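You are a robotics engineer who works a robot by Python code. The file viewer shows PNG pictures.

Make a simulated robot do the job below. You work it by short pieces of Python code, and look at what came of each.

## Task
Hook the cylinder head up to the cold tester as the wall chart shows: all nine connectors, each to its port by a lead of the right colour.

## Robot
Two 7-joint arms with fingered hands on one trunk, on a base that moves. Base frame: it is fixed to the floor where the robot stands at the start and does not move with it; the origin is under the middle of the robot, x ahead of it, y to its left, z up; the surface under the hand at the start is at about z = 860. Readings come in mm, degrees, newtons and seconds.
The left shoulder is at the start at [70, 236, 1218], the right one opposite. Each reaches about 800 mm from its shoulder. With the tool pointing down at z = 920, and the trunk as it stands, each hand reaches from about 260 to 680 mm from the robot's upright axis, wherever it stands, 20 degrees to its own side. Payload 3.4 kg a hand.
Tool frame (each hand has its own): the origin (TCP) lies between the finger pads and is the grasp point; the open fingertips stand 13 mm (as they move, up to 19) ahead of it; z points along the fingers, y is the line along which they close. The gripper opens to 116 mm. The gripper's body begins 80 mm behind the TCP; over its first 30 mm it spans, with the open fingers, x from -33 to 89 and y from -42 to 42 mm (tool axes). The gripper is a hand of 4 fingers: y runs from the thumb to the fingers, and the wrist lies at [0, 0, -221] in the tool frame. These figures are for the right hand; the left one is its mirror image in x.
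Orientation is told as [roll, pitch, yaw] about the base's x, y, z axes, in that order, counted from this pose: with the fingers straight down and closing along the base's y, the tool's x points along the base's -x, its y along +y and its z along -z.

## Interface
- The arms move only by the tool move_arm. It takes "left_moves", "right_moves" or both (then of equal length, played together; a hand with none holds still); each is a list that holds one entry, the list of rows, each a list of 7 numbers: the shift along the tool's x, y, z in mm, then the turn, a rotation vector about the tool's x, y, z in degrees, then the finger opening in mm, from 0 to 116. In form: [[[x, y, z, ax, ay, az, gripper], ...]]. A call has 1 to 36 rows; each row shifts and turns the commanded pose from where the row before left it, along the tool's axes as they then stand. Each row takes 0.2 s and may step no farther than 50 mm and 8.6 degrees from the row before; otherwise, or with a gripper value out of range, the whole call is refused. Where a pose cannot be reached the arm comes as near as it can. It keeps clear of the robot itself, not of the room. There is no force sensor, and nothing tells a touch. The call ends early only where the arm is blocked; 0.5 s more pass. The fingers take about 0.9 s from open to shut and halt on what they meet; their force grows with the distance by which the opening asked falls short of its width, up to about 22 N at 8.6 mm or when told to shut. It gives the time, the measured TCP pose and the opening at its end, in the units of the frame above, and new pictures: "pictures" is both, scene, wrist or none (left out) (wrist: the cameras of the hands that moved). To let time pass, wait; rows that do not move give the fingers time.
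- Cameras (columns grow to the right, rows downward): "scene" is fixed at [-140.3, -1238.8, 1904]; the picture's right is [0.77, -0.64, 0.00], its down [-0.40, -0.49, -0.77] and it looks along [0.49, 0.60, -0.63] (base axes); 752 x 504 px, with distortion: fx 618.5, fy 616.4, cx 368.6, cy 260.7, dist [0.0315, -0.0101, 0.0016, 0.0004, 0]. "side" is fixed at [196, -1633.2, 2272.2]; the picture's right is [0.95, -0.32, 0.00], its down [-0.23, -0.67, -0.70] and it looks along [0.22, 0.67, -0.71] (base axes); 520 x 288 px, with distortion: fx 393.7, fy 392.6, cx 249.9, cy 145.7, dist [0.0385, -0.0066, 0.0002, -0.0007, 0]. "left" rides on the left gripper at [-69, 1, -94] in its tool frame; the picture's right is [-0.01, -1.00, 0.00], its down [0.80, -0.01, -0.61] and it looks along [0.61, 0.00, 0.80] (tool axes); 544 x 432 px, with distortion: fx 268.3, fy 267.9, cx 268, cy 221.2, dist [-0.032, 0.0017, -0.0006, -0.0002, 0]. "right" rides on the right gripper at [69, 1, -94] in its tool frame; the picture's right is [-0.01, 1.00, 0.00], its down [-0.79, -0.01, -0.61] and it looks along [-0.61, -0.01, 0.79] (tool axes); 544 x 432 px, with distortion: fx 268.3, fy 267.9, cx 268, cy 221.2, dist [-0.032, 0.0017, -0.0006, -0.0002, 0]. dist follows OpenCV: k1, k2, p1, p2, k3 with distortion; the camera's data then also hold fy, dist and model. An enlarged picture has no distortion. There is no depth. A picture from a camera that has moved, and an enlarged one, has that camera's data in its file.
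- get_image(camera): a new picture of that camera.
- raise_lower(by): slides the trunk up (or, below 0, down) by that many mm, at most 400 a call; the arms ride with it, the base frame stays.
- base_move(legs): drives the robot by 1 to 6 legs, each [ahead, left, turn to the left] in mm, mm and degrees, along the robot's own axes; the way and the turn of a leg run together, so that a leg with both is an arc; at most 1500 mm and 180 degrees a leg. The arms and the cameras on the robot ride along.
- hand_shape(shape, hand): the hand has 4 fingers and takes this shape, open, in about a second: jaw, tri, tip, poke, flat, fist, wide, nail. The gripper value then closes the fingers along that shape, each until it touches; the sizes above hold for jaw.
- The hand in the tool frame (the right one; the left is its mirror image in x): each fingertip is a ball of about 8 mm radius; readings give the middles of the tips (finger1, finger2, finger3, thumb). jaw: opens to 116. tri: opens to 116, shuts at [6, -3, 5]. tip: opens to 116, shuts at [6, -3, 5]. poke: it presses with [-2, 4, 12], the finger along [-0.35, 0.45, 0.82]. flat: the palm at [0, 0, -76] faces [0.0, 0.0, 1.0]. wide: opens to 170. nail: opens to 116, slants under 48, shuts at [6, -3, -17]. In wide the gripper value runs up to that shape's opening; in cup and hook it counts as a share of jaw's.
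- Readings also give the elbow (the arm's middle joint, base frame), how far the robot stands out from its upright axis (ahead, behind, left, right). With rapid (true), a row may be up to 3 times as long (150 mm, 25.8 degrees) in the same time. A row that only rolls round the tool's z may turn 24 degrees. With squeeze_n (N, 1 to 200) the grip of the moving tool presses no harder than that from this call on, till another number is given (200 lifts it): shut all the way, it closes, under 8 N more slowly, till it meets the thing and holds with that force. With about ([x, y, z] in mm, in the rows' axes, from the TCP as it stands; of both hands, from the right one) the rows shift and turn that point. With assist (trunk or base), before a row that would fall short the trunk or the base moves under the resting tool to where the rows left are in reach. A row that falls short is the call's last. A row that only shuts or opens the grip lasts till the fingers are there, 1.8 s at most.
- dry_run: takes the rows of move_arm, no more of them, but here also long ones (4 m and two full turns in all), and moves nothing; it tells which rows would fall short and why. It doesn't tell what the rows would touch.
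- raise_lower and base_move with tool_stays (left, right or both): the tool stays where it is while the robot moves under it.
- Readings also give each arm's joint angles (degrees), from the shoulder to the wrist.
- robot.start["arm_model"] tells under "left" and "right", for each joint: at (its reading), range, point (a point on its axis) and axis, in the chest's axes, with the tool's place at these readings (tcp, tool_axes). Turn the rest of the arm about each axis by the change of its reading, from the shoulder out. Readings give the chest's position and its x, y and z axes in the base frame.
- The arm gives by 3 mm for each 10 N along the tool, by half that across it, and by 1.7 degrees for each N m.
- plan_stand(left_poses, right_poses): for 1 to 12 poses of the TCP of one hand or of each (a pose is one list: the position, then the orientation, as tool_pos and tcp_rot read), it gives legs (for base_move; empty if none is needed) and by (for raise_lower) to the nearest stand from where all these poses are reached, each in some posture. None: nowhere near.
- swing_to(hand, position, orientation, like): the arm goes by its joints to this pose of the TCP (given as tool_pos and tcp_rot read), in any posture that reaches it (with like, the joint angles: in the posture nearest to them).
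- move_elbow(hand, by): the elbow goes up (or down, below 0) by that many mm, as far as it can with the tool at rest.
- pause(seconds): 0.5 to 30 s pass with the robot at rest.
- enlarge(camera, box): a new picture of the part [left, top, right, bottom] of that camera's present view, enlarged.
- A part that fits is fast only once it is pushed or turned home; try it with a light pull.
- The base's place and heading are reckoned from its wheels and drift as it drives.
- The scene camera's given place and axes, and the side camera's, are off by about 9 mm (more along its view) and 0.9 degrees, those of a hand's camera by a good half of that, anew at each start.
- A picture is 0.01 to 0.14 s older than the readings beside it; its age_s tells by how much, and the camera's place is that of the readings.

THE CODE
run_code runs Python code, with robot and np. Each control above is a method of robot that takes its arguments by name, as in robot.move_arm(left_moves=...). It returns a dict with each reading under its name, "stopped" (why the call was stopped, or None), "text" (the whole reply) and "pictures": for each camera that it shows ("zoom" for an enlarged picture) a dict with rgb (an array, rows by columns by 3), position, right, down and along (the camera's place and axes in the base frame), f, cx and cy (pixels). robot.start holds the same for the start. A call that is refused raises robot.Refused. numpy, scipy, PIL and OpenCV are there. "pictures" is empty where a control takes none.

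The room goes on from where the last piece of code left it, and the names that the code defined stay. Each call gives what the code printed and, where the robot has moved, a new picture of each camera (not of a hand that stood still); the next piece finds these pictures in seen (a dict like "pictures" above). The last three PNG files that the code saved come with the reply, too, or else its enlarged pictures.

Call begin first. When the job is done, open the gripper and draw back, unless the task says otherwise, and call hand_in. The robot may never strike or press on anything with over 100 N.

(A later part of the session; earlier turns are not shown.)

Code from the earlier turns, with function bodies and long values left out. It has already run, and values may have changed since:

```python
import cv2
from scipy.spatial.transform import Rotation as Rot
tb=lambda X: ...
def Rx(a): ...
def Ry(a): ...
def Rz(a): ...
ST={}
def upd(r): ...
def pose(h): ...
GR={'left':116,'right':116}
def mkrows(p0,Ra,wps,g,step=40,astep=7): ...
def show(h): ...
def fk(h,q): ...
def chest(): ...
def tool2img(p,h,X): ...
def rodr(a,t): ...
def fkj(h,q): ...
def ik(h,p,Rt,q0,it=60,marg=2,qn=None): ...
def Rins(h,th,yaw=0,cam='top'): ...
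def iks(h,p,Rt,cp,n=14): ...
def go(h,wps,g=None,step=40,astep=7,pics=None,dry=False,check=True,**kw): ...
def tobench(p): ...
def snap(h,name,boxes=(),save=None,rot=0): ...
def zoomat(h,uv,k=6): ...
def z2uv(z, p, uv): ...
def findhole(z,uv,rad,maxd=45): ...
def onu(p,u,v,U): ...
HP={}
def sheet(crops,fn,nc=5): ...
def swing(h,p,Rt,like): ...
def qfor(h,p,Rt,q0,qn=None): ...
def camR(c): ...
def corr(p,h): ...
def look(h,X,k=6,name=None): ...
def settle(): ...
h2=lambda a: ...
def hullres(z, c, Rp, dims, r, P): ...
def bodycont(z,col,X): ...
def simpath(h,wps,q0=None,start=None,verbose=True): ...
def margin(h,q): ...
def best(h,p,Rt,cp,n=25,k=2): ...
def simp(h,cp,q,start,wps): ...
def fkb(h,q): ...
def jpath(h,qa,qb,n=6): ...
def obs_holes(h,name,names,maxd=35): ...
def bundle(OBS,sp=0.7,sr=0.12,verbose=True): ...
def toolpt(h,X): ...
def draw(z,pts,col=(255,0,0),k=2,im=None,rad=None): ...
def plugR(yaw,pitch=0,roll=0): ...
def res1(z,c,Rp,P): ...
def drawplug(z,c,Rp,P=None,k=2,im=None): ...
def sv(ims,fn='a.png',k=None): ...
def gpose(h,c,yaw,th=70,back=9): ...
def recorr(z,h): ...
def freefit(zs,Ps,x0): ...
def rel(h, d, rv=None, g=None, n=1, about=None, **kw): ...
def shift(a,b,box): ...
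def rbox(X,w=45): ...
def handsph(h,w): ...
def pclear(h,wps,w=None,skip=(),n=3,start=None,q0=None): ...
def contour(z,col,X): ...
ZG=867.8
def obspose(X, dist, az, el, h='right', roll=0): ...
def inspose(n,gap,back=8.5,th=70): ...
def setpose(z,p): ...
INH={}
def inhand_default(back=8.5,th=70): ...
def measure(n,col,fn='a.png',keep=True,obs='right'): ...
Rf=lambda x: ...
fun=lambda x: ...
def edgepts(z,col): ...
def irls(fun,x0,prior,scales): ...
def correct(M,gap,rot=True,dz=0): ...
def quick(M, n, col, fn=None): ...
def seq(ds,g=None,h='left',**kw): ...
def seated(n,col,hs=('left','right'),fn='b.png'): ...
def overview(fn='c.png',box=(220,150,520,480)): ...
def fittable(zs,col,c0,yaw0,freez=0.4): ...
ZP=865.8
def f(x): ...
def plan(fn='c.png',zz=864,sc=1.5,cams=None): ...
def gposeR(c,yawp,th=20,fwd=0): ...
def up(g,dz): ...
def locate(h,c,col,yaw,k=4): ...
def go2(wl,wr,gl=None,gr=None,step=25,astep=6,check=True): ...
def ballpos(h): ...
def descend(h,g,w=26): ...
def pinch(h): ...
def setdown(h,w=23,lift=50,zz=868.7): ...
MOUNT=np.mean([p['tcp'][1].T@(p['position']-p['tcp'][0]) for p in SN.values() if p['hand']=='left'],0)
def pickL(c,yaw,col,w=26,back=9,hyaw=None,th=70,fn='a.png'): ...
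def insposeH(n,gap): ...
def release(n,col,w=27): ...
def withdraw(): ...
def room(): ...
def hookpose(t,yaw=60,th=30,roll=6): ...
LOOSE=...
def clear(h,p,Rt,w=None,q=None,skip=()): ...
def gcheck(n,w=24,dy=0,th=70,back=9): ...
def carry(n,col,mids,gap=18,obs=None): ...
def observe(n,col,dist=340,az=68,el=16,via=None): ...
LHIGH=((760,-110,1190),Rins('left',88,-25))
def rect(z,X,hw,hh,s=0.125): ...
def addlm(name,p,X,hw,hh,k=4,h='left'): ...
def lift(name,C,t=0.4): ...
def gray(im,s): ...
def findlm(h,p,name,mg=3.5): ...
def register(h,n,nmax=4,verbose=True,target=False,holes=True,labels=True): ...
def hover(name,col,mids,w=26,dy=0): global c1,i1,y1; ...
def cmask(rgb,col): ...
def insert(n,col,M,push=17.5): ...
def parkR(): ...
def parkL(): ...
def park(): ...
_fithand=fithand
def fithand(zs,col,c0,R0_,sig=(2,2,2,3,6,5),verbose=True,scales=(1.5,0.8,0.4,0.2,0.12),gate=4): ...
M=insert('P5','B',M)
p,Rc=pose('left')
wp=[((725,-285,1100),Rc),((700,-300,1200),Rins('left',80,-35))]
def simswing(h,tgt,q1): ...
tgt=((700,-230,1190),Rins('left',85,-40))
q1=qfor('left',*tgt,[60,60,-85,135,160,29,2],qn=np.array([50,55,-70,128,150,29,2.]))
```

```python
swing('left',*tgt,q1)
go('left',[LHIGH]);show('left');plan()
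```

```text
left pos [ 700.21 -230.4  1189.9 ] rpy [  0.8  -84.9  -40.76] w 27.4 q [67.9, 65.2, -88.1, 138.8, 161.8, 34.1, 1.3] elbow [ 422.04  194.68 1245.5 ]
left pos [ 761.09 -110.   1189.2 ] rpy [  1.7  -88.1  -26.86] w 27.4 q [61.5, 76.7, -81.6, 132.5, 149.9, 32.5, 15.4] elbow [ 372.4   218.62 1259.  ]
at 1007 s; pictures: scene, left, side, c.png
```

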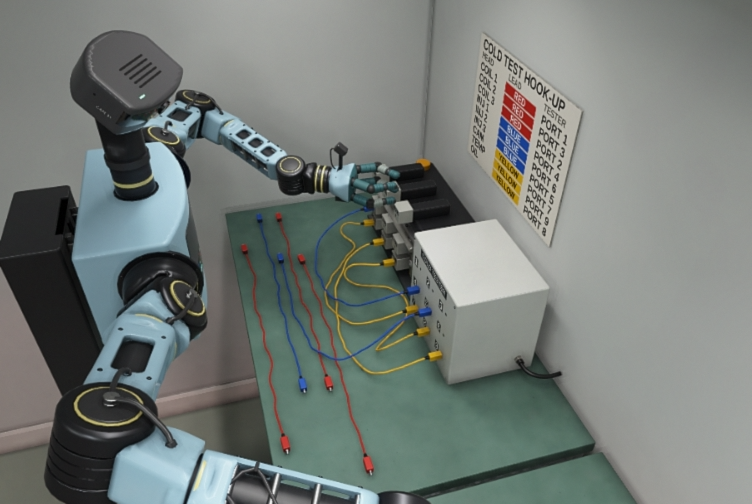

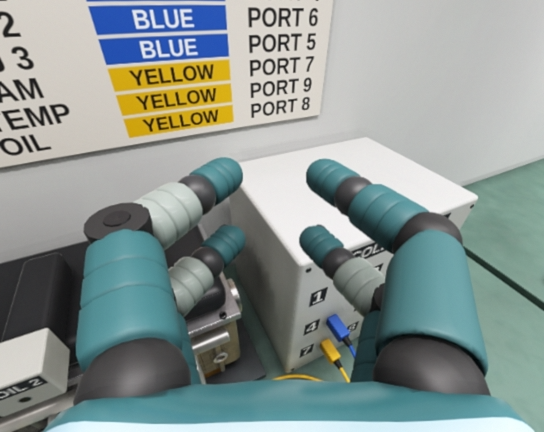

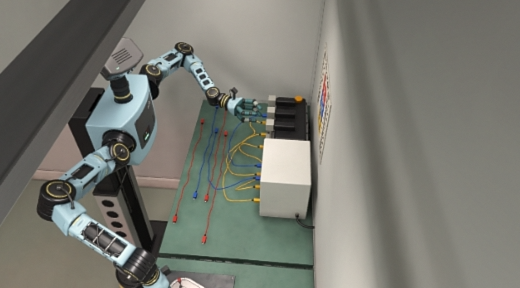

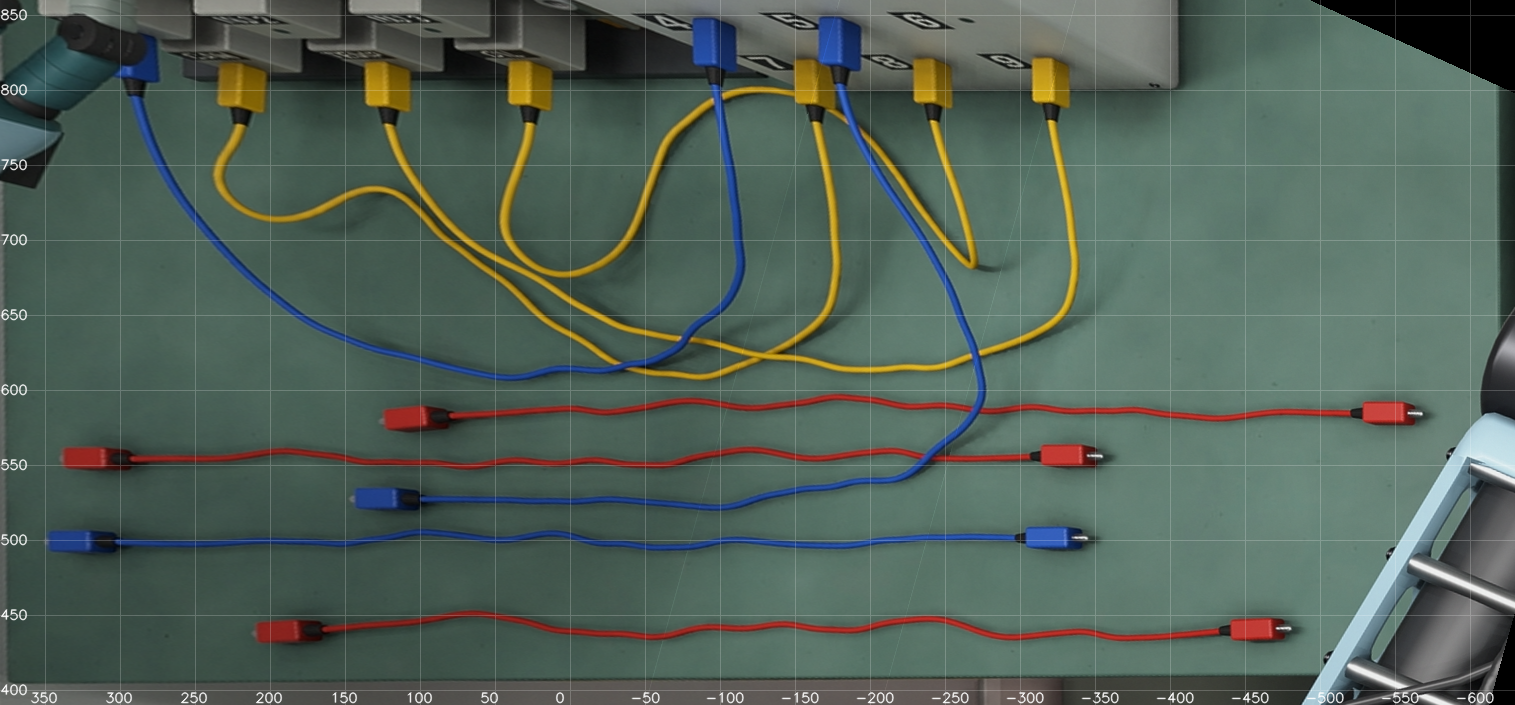

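```python
u,v,yw=LOOSE['B2L'];gcheck('B2L',21)
mids=[((715,-70,1120),Rins('left',85,-5)),((670,20,1040),Rins('left',75,25)),((580,90,990),Rins('left',70,65))]
for dy in(0,-8,-15):
    wp=mids+[up(gpose('left',(u,v,ZG),yw+dy),42),gpose('left',(u,v,ZG),yw+dy)]
    pclear('left',wp,w=21,skip=['table','B2L']);go('left',wp,dry=True)
```

```text
B2L [('R2L', 5.8), ('R1L', 76.3), ('R3L', 161.2)]
left clear [('R2L', 5.8), ('COIL3', 67.0), ('R1L', 76.3)] ikerr 0.2 q [-13.  15. -22. 101. 123. 110.  16.]
every row is in reach
left clear [('R2L', 11.7), ('COIL3', 67.0), ('R1L', 72.9)] ikerr 0.2 q [-15.  25. -30. 105. 129. 110.  20.]
every row is in reach
left clear [('R2L', 17.0), ('COIL3', 67.0), ('R1L', 68.6)] ikerr 0.3 q [-16.  33. -36. 109. 133. 109.  23.]
every row is in reach
at 1007 s; pictures: scene, side
```

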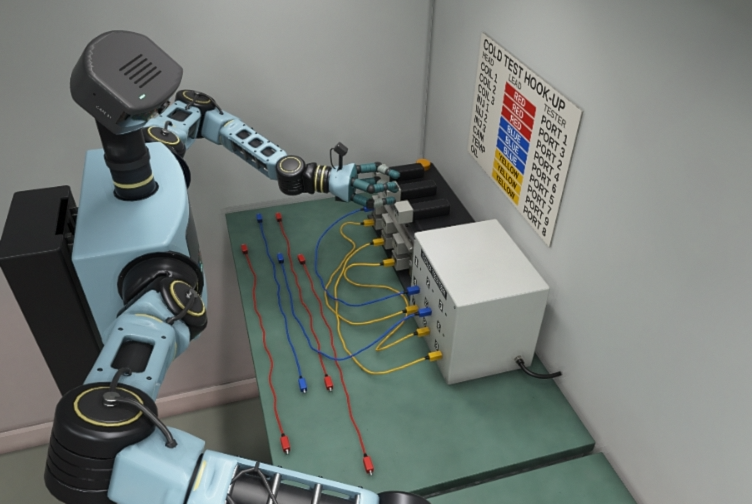

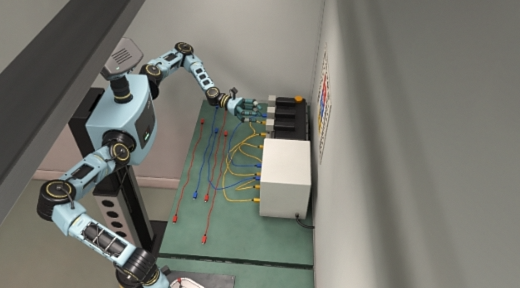

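```python
hover('B2L','B',mids,w=21)
```

```text
B2L [('R2L', 5.8), ('R1L', 76.3), ('R3L', 161.2)]
left clear [('B2L', 30.8), ('R2L', 37.9), ('table', 43.0)] ikerr 0.2 q [-14.  17. -22. 110. 122. 114.  10.]
plug on table [528.19 117.79 865.8   89.39] inliers [0.76]
left pos [526.35 112.74 930.3 ] rpy [  0.6  -70.2   89.54] w 21.1 q [-13.9, 19.4, -23.1, 109.8, 124.3, 115.3, 10.8] elbow [ 254.11   36.49 1034.8 ]
at 1011 s; pictures: scene, left, side, a.png
```

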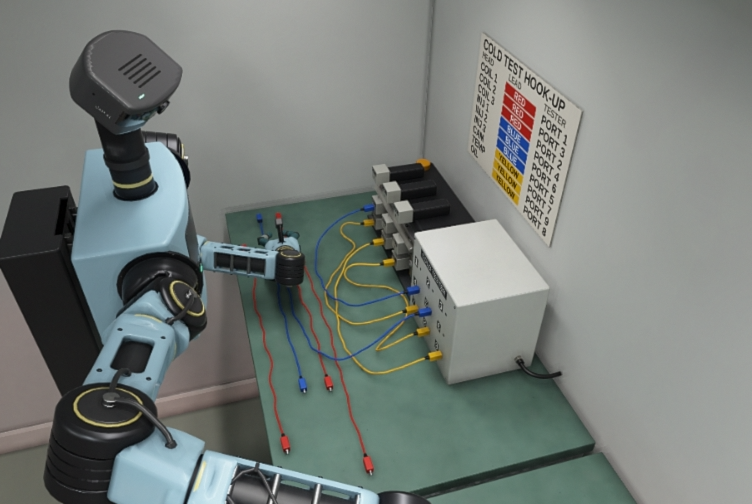

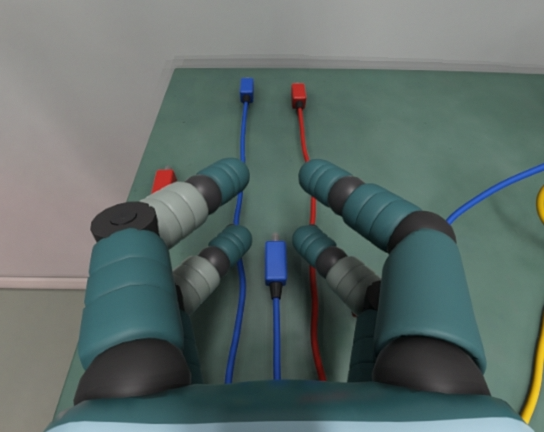

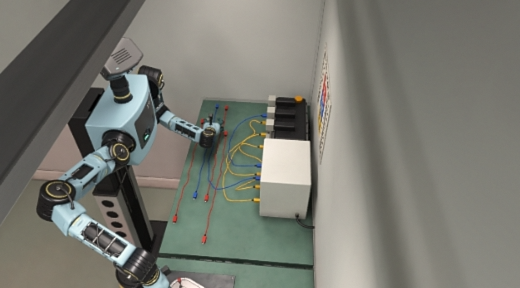

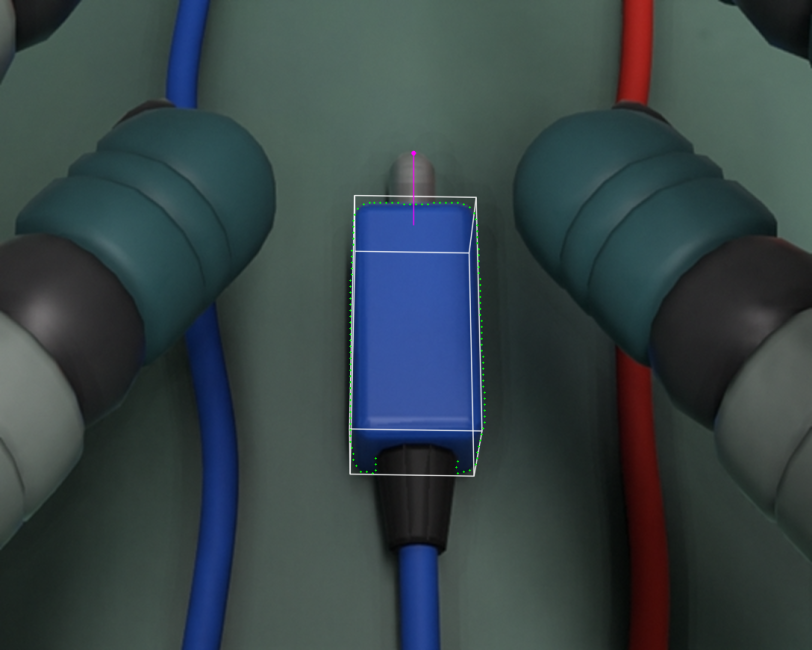

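```python
VT=[42,95]
def cmask(rgb,col):
    hsv=cv2.cvtColor(rgb,cv2.COLOR_RGB2HSV).astype(int);H,S_,V=hsv[...,0],hsv[...,1],hsv[...,2]
    if col=='R': m=((H<10)|(H>168))&(S_>VT[1])&(V>VT[0]-4)
    if col=='Y': m=(H>14)&(H<36)&(S_>120)&(V>45)
    if col=='B': m=(H>103)&(H<126)&(S_>VT[1])&(V>VT[0])
    return m
_edgepts=edgepts
def edgepts(z,col):
    VT[:]=[30,88] if z['down'][2]>0 else [42,95]
    try: return _edgepts(z,col)
    finally: VT[:]=[42,95]
c1,y1,i1=locate('left',(u,v),'B',yw)
del LOOSE['B2L']
pickL(c1,y1,'B',w=21,back=10)
```

```text
plug on table [528.29 117.75 865.8   90.2 ] inliers [0.97]
plug on table [527.77 118.75 865.8   90.07] inliers [0.92]
ball [528.87 107.56 870.08]
tips [[-19.0, 5.6, 6.3], [19.3, 15.3, 6.7], [18.5, -7.4, 3.7], [-18.2, -3.8, 5.6]]
  plug [525.91 116.69 892.39] rpy [-0.12  0.52 90.96] inl [0.6]
ball in plug [-8.58 -3.03  1.53]
at 1017 s; pictures: scene, left, side, a.png
```

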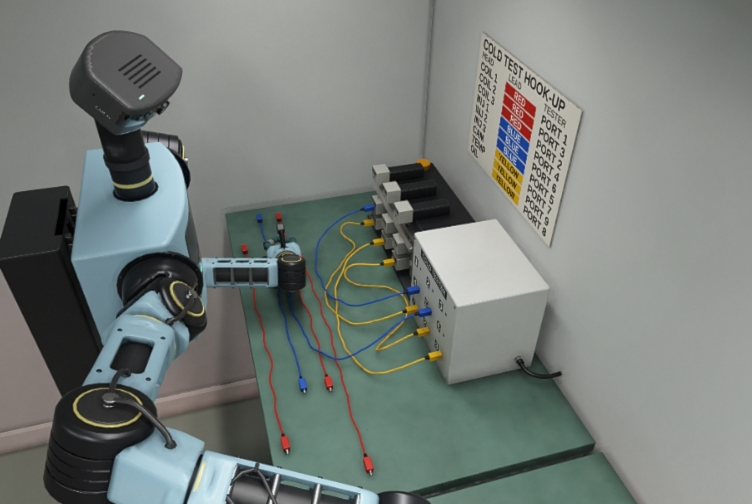

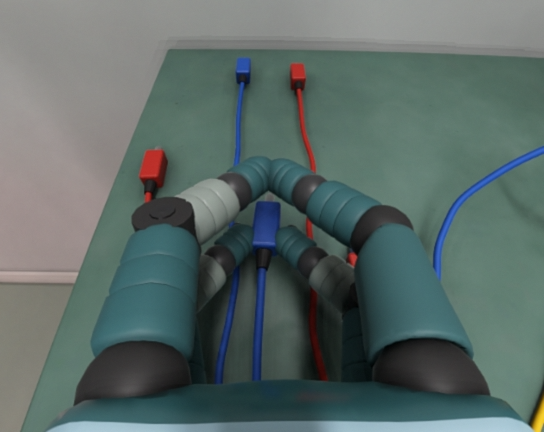

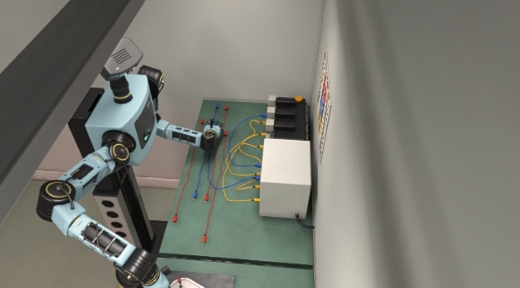

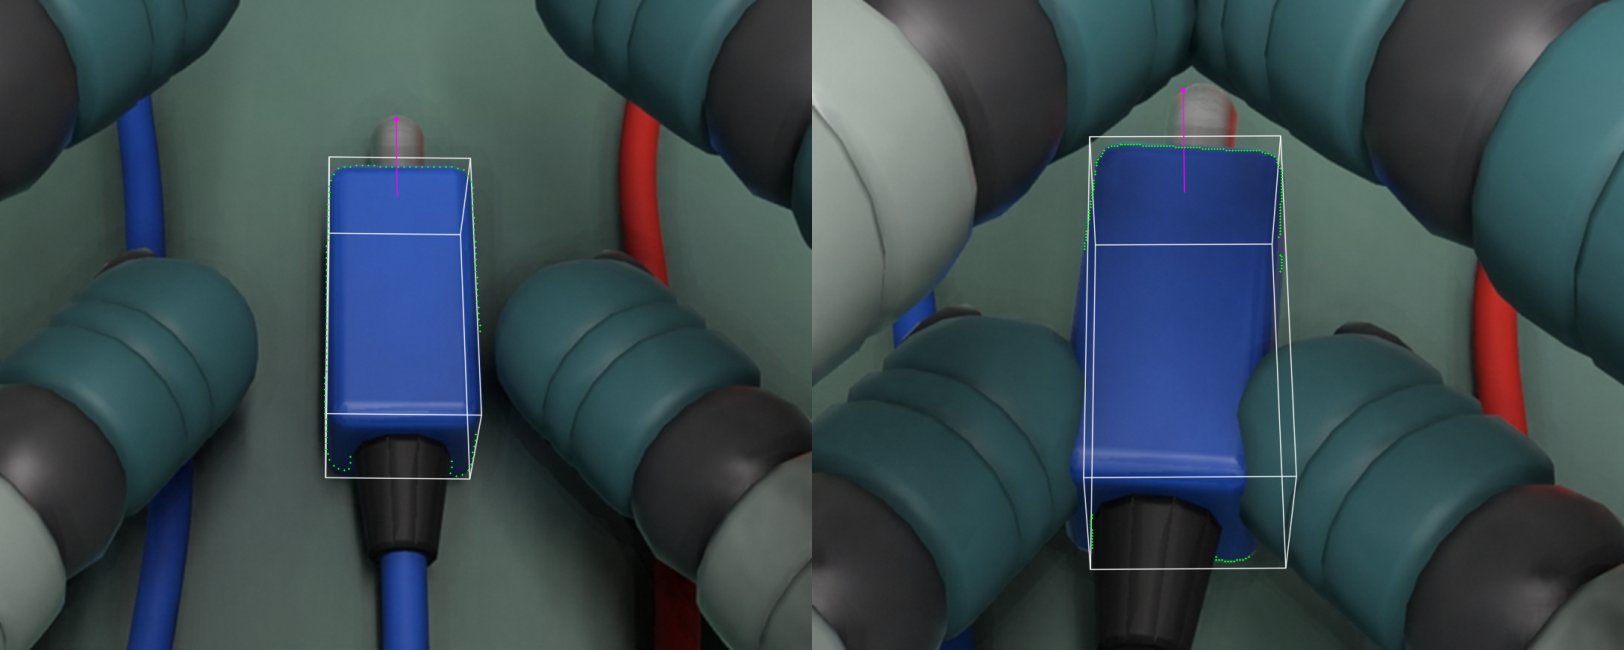

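```python
wp=[gpose('left',(528,130,925),90),gpose('left',(531,196,925),91),gpose('left',(531,200,880),91)]
print(pclear('left',wp,w=10,skip=['table']))
go('left',wp,step=15);print(ballpos('left'),ST['left_fingertips'])
setdown('left',w=25,lift=42,zz=869.3)
c1,y1,i1=locate('left',(528,200),'B',90);sv([i1],'a.png');show('left')
```

```text
left clear [('R2L', 24.6), ('R1L', 43.3), ('R3L', 89.3)] ikerr 0.3 q [-18.  11.  -3. 103. 120.  93.   7.]
24.560199484729452
[530.65 189.1  879.36] [[-19.0, 5.6, 6.3], [19.3, 15.3, 6.7], [18.5, -7.4, 3.7], [-17.9, -3.4, 5.5]]
plug on table [528.   200.09 865.8   89.07] inliers [0.96]
left pos [531.41 193.4  931.1 ] rpy [  0.   -70.1   90.84] w 25.4 q [-19.0, 3.3, 2.7, 109.5, 114.0, 89.4, -0.8] elbow [ 227.73  -27.22 1033.1 ]
at 1024 s; pictures: scene, left, side, a.png
```

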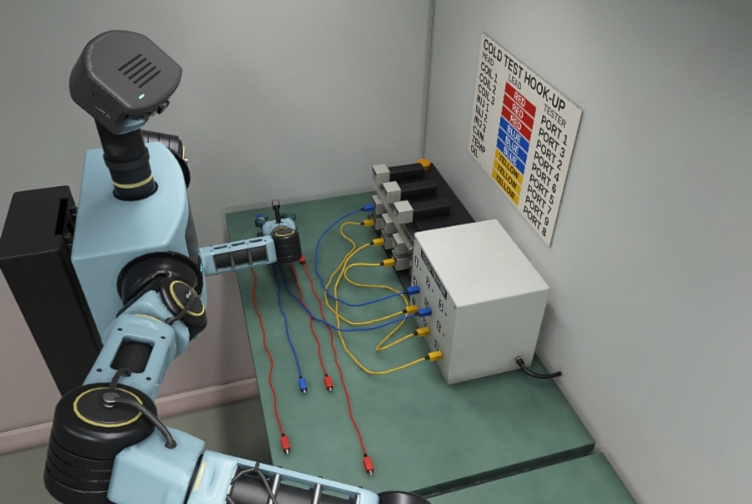

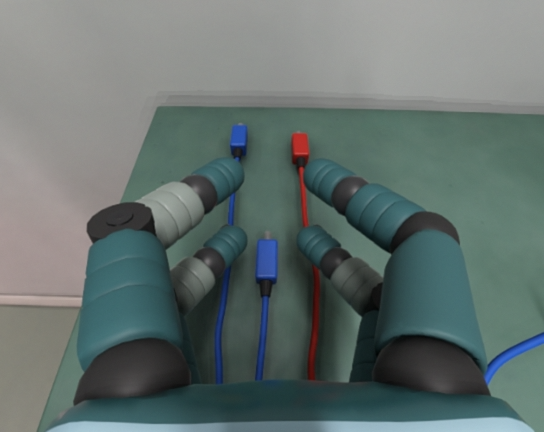

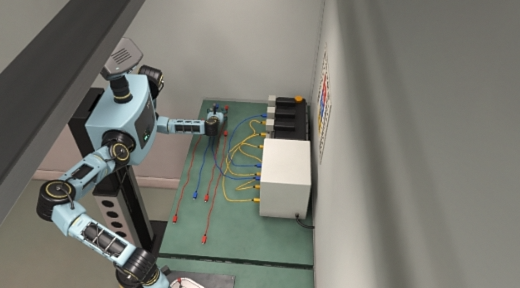

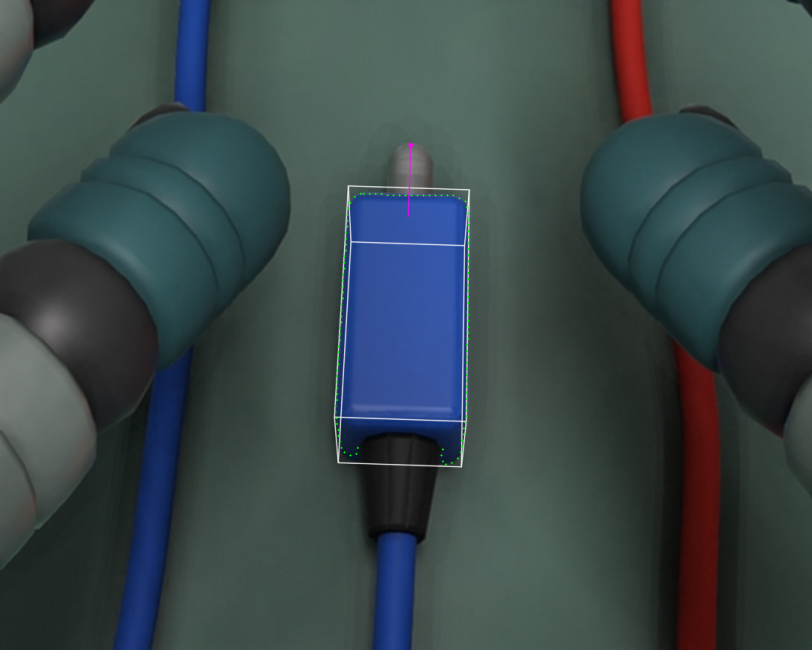

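```python
def pickL(c,yaw,col,w=26,back=9,hyaw=None,th=70,fn='a.png'):
    hy=yaw if hyaw is None else hyaw
    g=gpose('left',(c[0],c[1],ZG),hy,th,back)
    go('left',[up(g,11)],g=w,step=20)
    z=look('left',np.array([c[0],c[1],ZP]),4);c2,y2,ims=fittable([z],col,c,yaw)
    assert np.linalg.norm(c2[:2]-np.array(c[:2]))<6,'plug moved'
    p,Rc=pose('left');pc=z['raw']['position']-Rc@MOUNT
    g=gpose('left',(c2[0],c2[1],ZG),hy,th,back);d=g[0]-pc;d[2]=g[0][2]-(pc[2]+p[2])/2
    rel('left',d,n=2);print('ball',ballpos('left'))
    rel('left',[0,0,0],g=min(17,w-4));rel('left',[0,0,0],g=5);rel('left',[0,0,0],g=0);print('tips',ST['left_fingertips'])
    rel('left',[0,0,25],n=3)
    inhand_default(back,th);t,Rt=pose('left');c0=t+Rt@INH['c'];R0_=Rt@INH['R']
    z=look('left',c0,5);z=setpose(z,corr(dict(z['raw'],position=t+Rt@MOUNT),'left'))
    cc,Rp,i2=fithand([z],col,c0,R0_,sig=(2,2,1,2,1,6));INH['c']=Rt.T@(cc-t);INH['R']=Rt.T@Rp
    b=Rp.T@(ballpos('left')-cc);print('ball in plug',b);sv(ims+i2,fn);return b
pickL(c1,y1,'B',w=21,back=9.5)
```

```text
plug on table [527.14 200.79 865.8   89.05] inliers [0.95]
ball [527.64 189.82 868.76]
tips [[-18.1, 5.2, 3.5], [18.9, 12.2, 5.3], [19.6, -11.9, 5.2], [-19.6, -4.2, 2.6]]
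  plug [526.51 200.04 891.54] rpy [ 1.21 -0.25 88.97] inl [0.81]
ball in plug [-9.53 -0.73  1.39]
at 1030 s; pictures: scene, left, side, a.png
```

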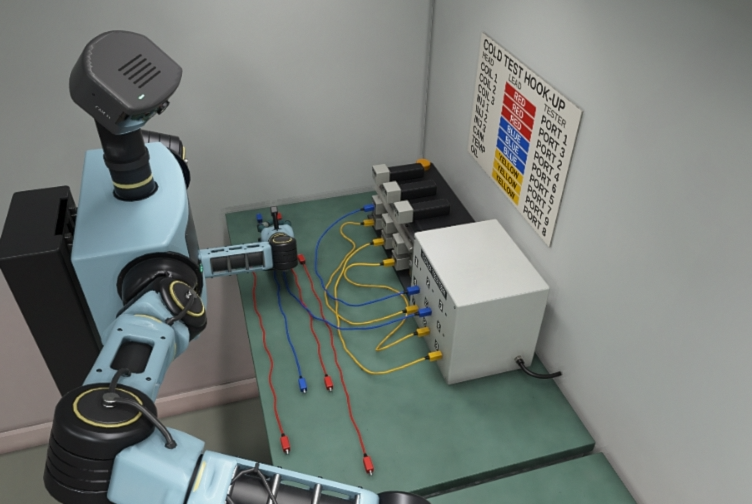

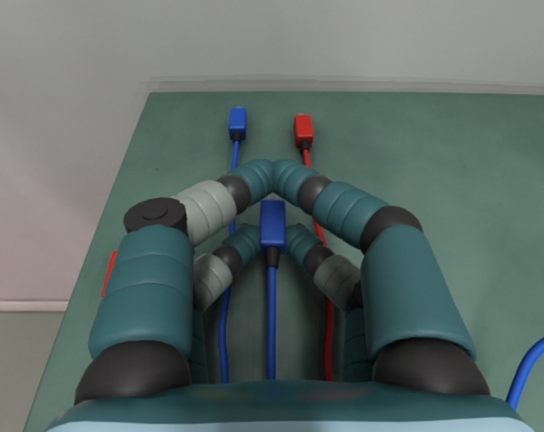

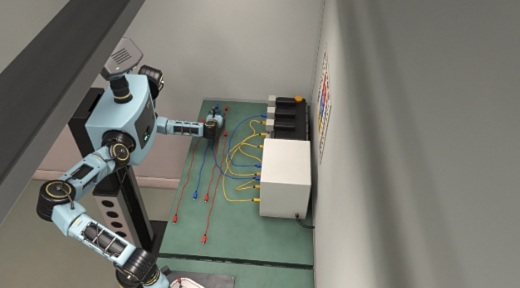

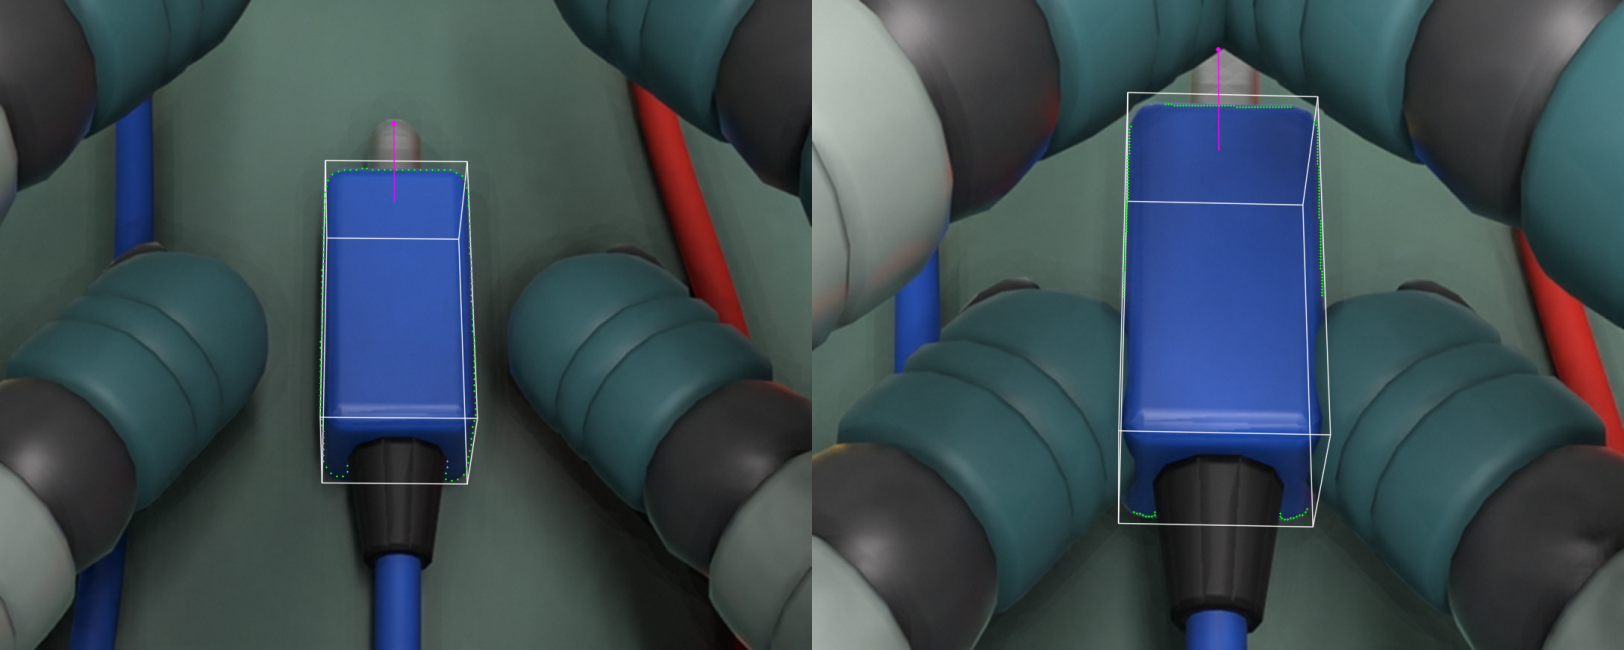

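```python
mids=[gpose('left',(535,190,960),88),gpose('left',(600,215,1070),78),gpose('left',(690,230,1100),58),gpose('left',(722,130,1030),28),gpose('left',(725,30,1005),8)]
g=insposeH('INJ3',18);wp=mids+[(g[0]+[-25,0,8],g[1]),g,insposeH('INJ3',-10)]
simpath('left',wp);pclear('left',wp,w=10,skip=['table'],n=5);go('left',wp,dry=True)
```

```text
[535. 184. 979.] [-20.   4.   1. 120. 114.  92. -10.] err 0.0 elbow [ 224.  -23. 1032.]
   [ 599.  209. 1089.] [ -8.  10.   6. 129. 124.  92. -33.] err 0.0 elbow [ 283.    8. 1028.]
   [ 687.  225. 1119.] [ -1.  17.  11. 125. 146.  79. -45.] err 0.0 elbow [ 315.   45. 1038.]
   [ 716.  127. 1049.] [-18.  22.   6. 128. 160.  53. -46.] err 0.0 elbow [ 240.   62. 1048.]
   [ 719.   29. 1024.] [-22.  36.  -5. 129. 162.  43. -38.] err 0.0 elbow [ 232.  117. 1081.]
   [724. -32. 992.] [-18.  32. -14. 124. 157.  38. -39.] err 0.0 elbow [ 242.   98. 1066.]
   [749. -32. 984.] [-13.  31. -16. 118. 159.  37. -40.] err 0.0 elbow [ 265.   94. 1060.]
   [777. -31. 984.] [ -6.  31. -18. 113. 161.  37. -41.] err 0.0 elbow [ 291.   91. 1057.]
left clear [('INJ3', 7.2), ('rail', 16.5), ('OIL', 27.3), ('body', 36.5), ('plugOIL', 36.6)] ikerr 0.3 q [ -7.  28. -16. 113. 162.  36. -45.]
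every row is in reach
at 1030 s; pictures: scene, side
```

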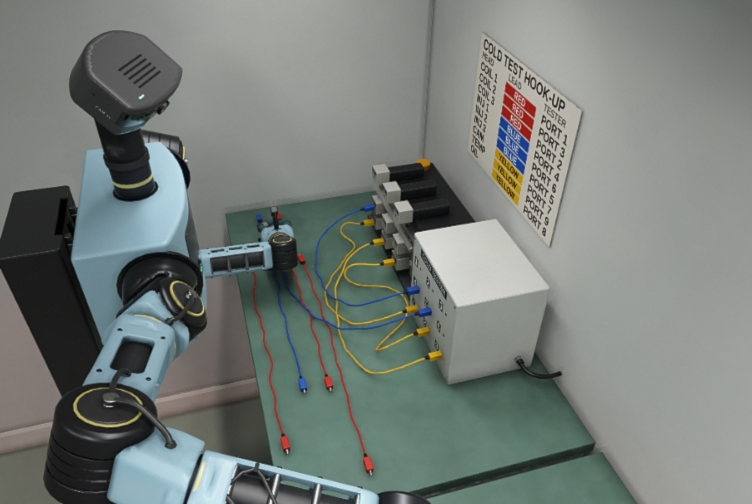

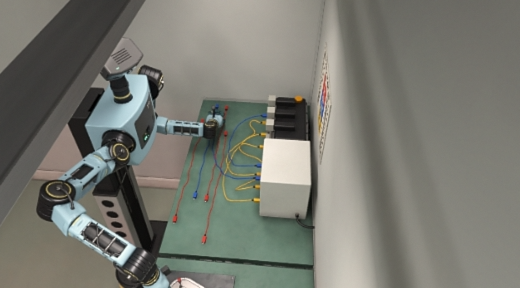

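```python
go('left',mids[:3],step=22,astep=6);show('left')
r=upd(robot.move_elbow(hand='left',by=70));show('left')
overview()
```

```text
left pos [ 687.83  223.74 1117.4 ] rpy [ -0.5  -70.    58.34] w 1.2 q [-1.5, 17.6, 11.0, 125.7, 146.0, 79.2, -44.1] elbow [ 309.33   44.82 1036.2 ]
left pos [ 687.93  224.01 1117.2 ] rpy [ -0.7  -70.1   58.54] w 1.2 q [-4.9, 45.7, 1.1, 125.8, 160.5, 91.0, -21.0] elbow [ 306.7   153.13 1107.9 ]
at 1035 s; pictures: scene, left, side, c.png
```

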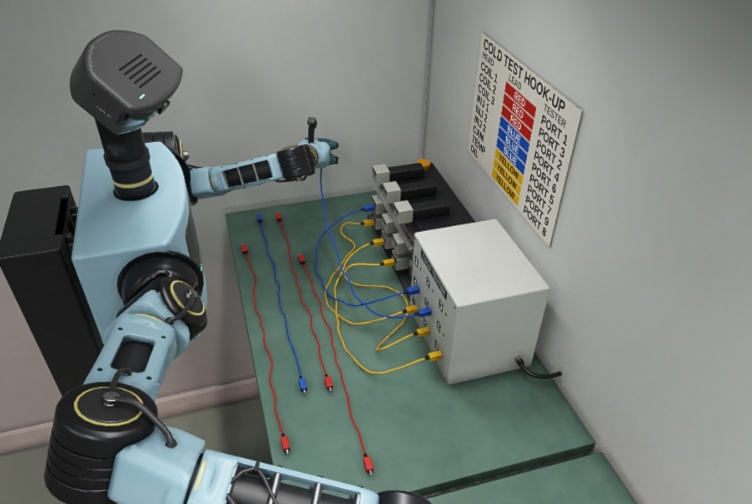

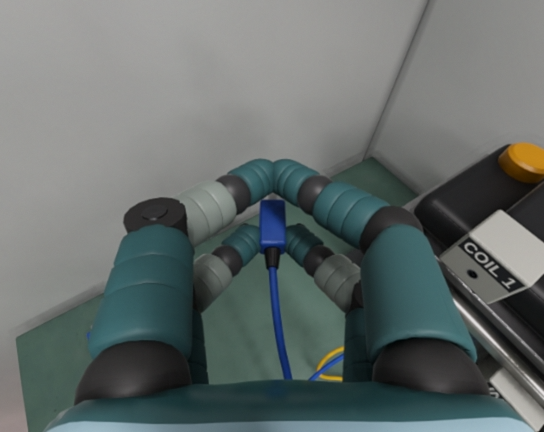

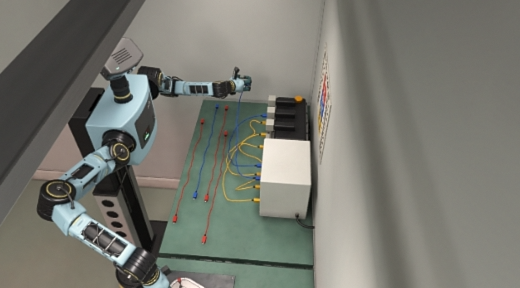

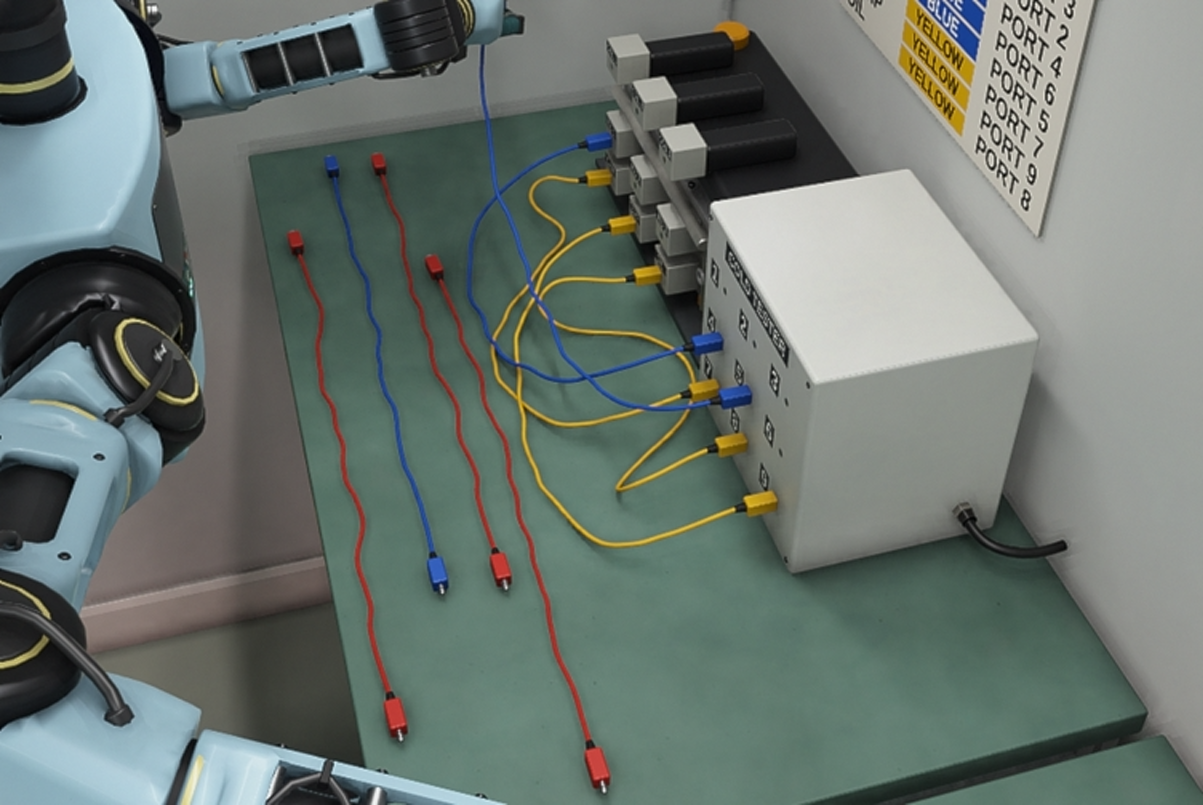

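```python
g=insposeH('INJ3',18);wp=mids[3:]+[(g[0]+[-25,0,8],g[1]),g,insposeH('INJ3',-10)]
q,e,_=simpath('left',wp);assert e<3
carry('INJ3','B',mids[3:])
o=obspose(HP['INJ3']-[15,0,0],340,68,22);print(o[0])
wp=[((650,-500,1090),o[1]),((650,-320,1080),o[1]),o]
pclear('right',wp,n=5);go('right',wp,dry=True);overview()
```

```text
[ 716.  127. 1049.] [-19.  49.  -4. 128. 160.  63. -17.] err 0.0 elbow [ 260.  165. 1118.]
   [ 719.   29. 1024.] [-19.  51. -13. 129. 157.  48. -19.] err 0.0 elbow [ 259.  168. 1121.]
   [724. -32. 992.] [-13.  45. -23. 124. 152.  43. -22.] err 0.0 elbow [ 270.  144. 1094.]
   [749. -32. 984.] [ -7.  43. -26. 118. 154.  42. -24.] err 0.0 elbow [ 289.  135. 1086.]
   [777. -31. 984.] [ -1.  41. -28. 113. 157.  41. -26.] err 0.0 elbow [ 312.  128. 1081.]
left clear [('INJ3', 31.9), ('plugOIL', 37.1), ('rail', 44.5)] ikerr 0.0 q [ -7.  43. -26. 118. 154.  42. -24.]
left pos [747.1  -31.49 985.4 ] rpy [  0.3  -69.8    0.74] w 1.2 q [-9.1, 41.7, -23.8, 119.6, 154.4, 41.7, -25.3] elbow [ 283.19  131.32 1085.8 ]
[ 707.01 -218.3  1044.01]
right clear [('tester', 16.8), ('plugP5', 46.8), ('plugP4', 55.4), ('plugP8', 104.8), ('body', 108.2)] ikerr 0.3 q [ 57.  20. -63.  98.  61. -76. -92.]
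every row is in reach
at 1039 s; pictures: scene, left, side, c.png
```

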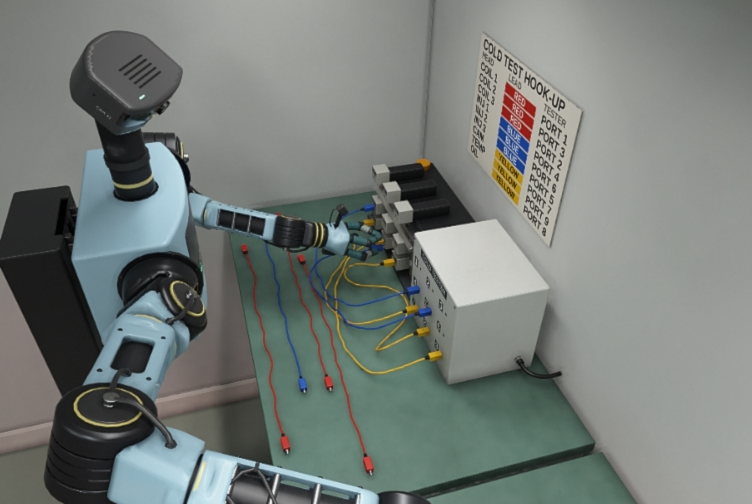

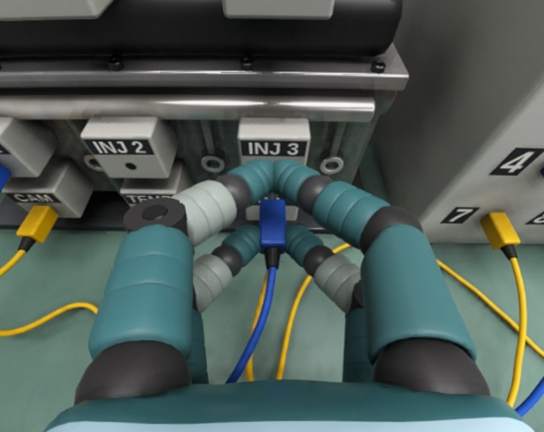

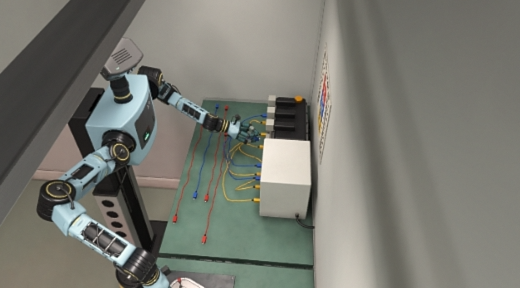

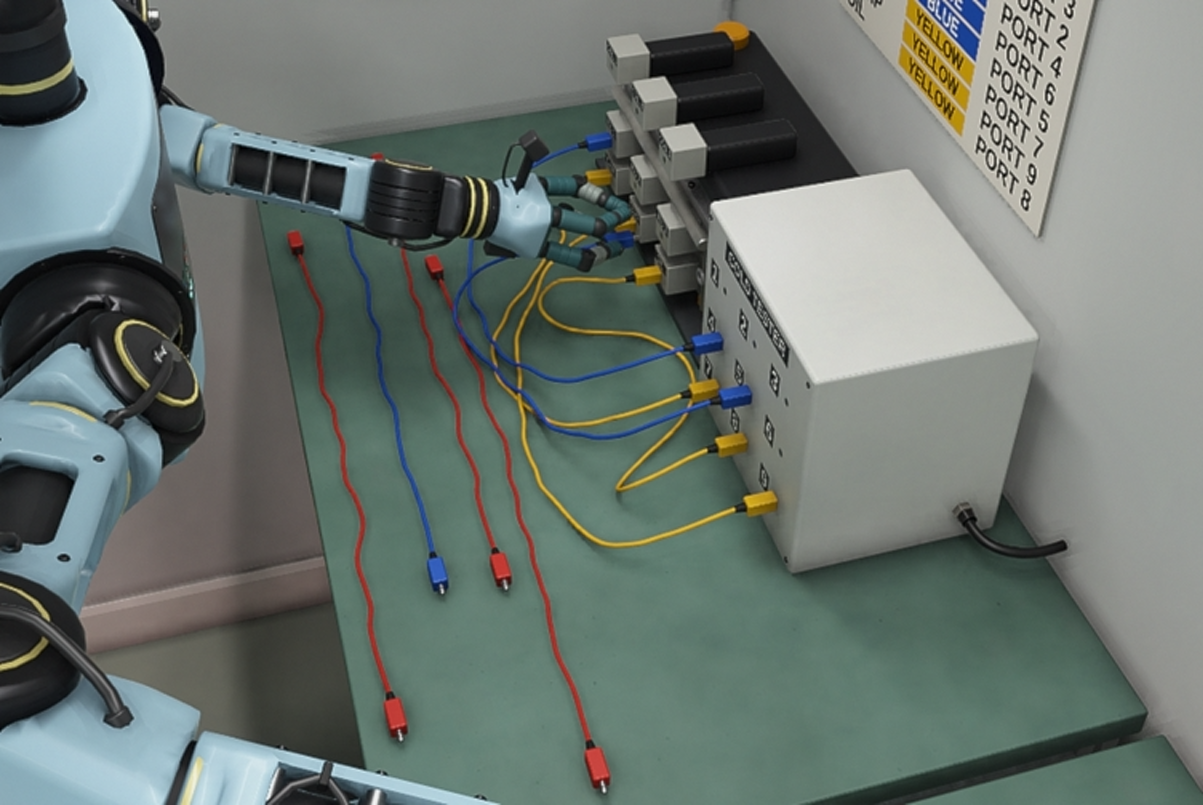

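```python
go('right',wp);M=measure('INJ3','B','b.png')
```

```text
left INJ2:0.87 LINJ3b:0.99 LINJ3a:0.99 LINJ2b:0.99 LINJ2a:0.99 d [-1.31 -0.75  0.69 -0.01  0.09 -0.11] res 4.0
  right COIL3:0.92 COIL2:0.89 COIL1:0.89 LP4:0.94 LP1:0.94 d [ 1.48  0.25  1.62  0.13  0.12 -0.02] res 0.7
  plug [753.5  -28.36 964.99] rpy [-0.52 -1.6   0.45] inl [0.79, 0.52]
INJ3 tip-hole [-20.53   2.56   2.01] yaw 0.08 nose up 1.6 ball in plug [-8.93 -1.56 -0.17]
at 1044 s; pictures: scene, right, side, b.png
```

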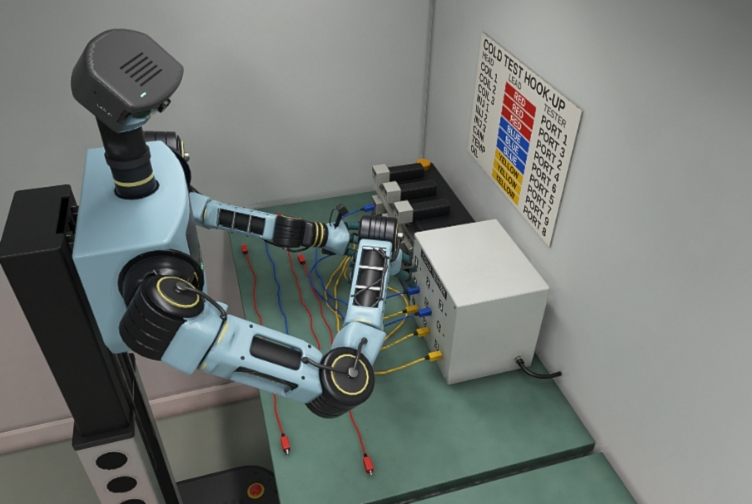

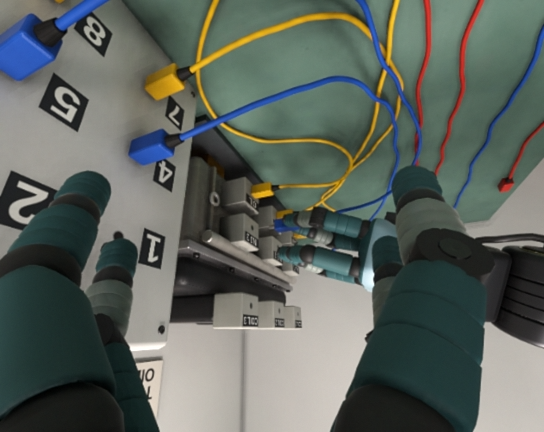

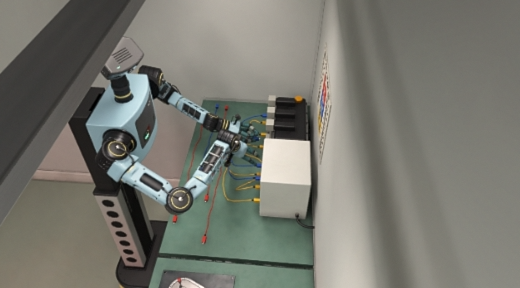

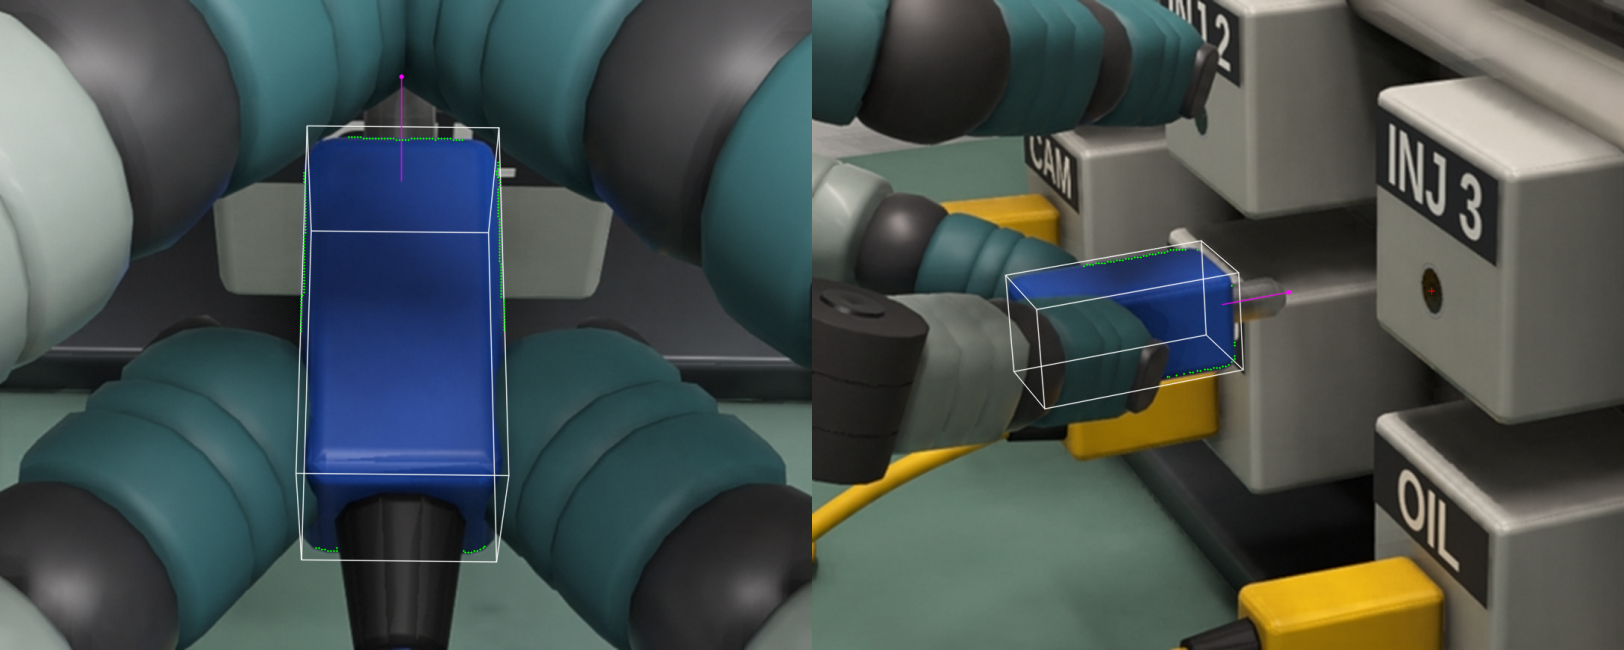

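```python
M=insert('INJ3','B',M); release('INJ3','B'); withdraw()
```

```text
left INJ2:0.87 LINJ2b:0.99 LINJ2a:1.00 d [ 0.16  0.32 -1.92  0.01  0.1  -0.08] res 2.6
  right COIL3:0.91 COIL2:0.88 COIL1:0.91 LP4:0.94 LP1:0.95 d [ 1.42  0.21  1.66  0.12  0.13 -0.02] res 0.9
  plug [770.48 -32.79 966.51] rpy [-1.14  0.37  0.14] inl [0.8, 0.86]
INJ3 tip-hole [-3.58 -2.1   2.71] yaw -0.23 nose up -0.37 ball in plug [-7.6  -0.22 -0.09]
  left INJ2:0.87 LINJ2b:0.99 LINJ2a:0.99 d [ 0.61  0.11 -1.82  0.02  0.14 -0.06] res 2.8
  right COIL3:0.91 COIL2:0.88 COIL1:0.90 LP4:0.95 LP1:0.95 d [ 1.38  0.22  1.65  0.13  0.13 -0.02] res 0.8
  plug [771.17 -30.55 963.65] rpy [-1.11  0.39 -0.02] inl [0.8, 0.87]
INJ3 tip-hole [-2.87  0.06 -0.15] yaw -0.39 nose up -0.39 ball in plug [-9.32 -1.59 -0.38]
  left INJ2:0.87 LINJ2b:0.98 LINJ2a:0.99 d [-0.16  1.27 -2.33 -0.01  0.09 -0.12] res 3.1
  right COIL3:0.90 COIL2:0.90 COIL1:0.90 LP4:0.94 LP1:0.95 d [ 1.4   0.23  1.64  0.12  0.13 -0.02] res 0.9
  plug [776.91 -31.47 963.86] rpy [-1.65 -0.01  0.04] inl [0.78, 0.85]
INJ3 tip-hole [ 2.86 -0.87  0.22] yaw -0.33 nose up 0.01 ball in plug [-6.83 -0.41 -0.89]
  left INJ2:0.88 LINJ2b:0.99 LINJ2a:0.99 d [ 0.32  0.7  -1.43  0.02  0.14 -0.11] res 3.0
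  right COIL3:0.90 COIL2:0.87 LCOIL3b:0.98 LP4:0.95 LP1:0.97 d [ 0.64  0.25  0.77  0.17  0.05 -0.07] res 2.4
  plug [783.99 -31.58 964.13] rpy [-2.74  0.93  0.33] inl [0.74, 0.82]
INJ3 tip-hole [ 9.94 -0.91  0.1 ] yaw -0.04 nose up -0.93 ball in plug [-7.57 -0.55 -1.99]
tips [[-18.1, 5.2, 3.5], [18.9, 12.2, 5.3], [19.6, -11.9, 5.2], [-19.6, -4.2, 2.6]]
  left INJ2:0.87 LINJ2b:0.99 LINJ2a:1.00 d [ 0.89 -0.01 -1.74  0.03  0.17 -0.08] res 2.8
  right COIL3:0.90 COIL2:0.88 LP4:0.94 LP1:0.99 d [ 0.53  0.32  0.93  0.17  0.08 -0.04] res 0.7
  plug [783.94 -31.49 964.1 ] rpy [-2.72  0.93  0.01] inl [0.79, 0.83]
INJ3 tip-hole [ 9.89 -0.94  0.07] yaw -0.36 nose up -0.93 ball in plug [-7.82 -0.07 -0.26]
INJ3 seated depth [10.4   0.35  0.03] rpy [0.73 0.06 0.46]
at 1056 s; pictures: scene, left, side, a.png, b.png
```

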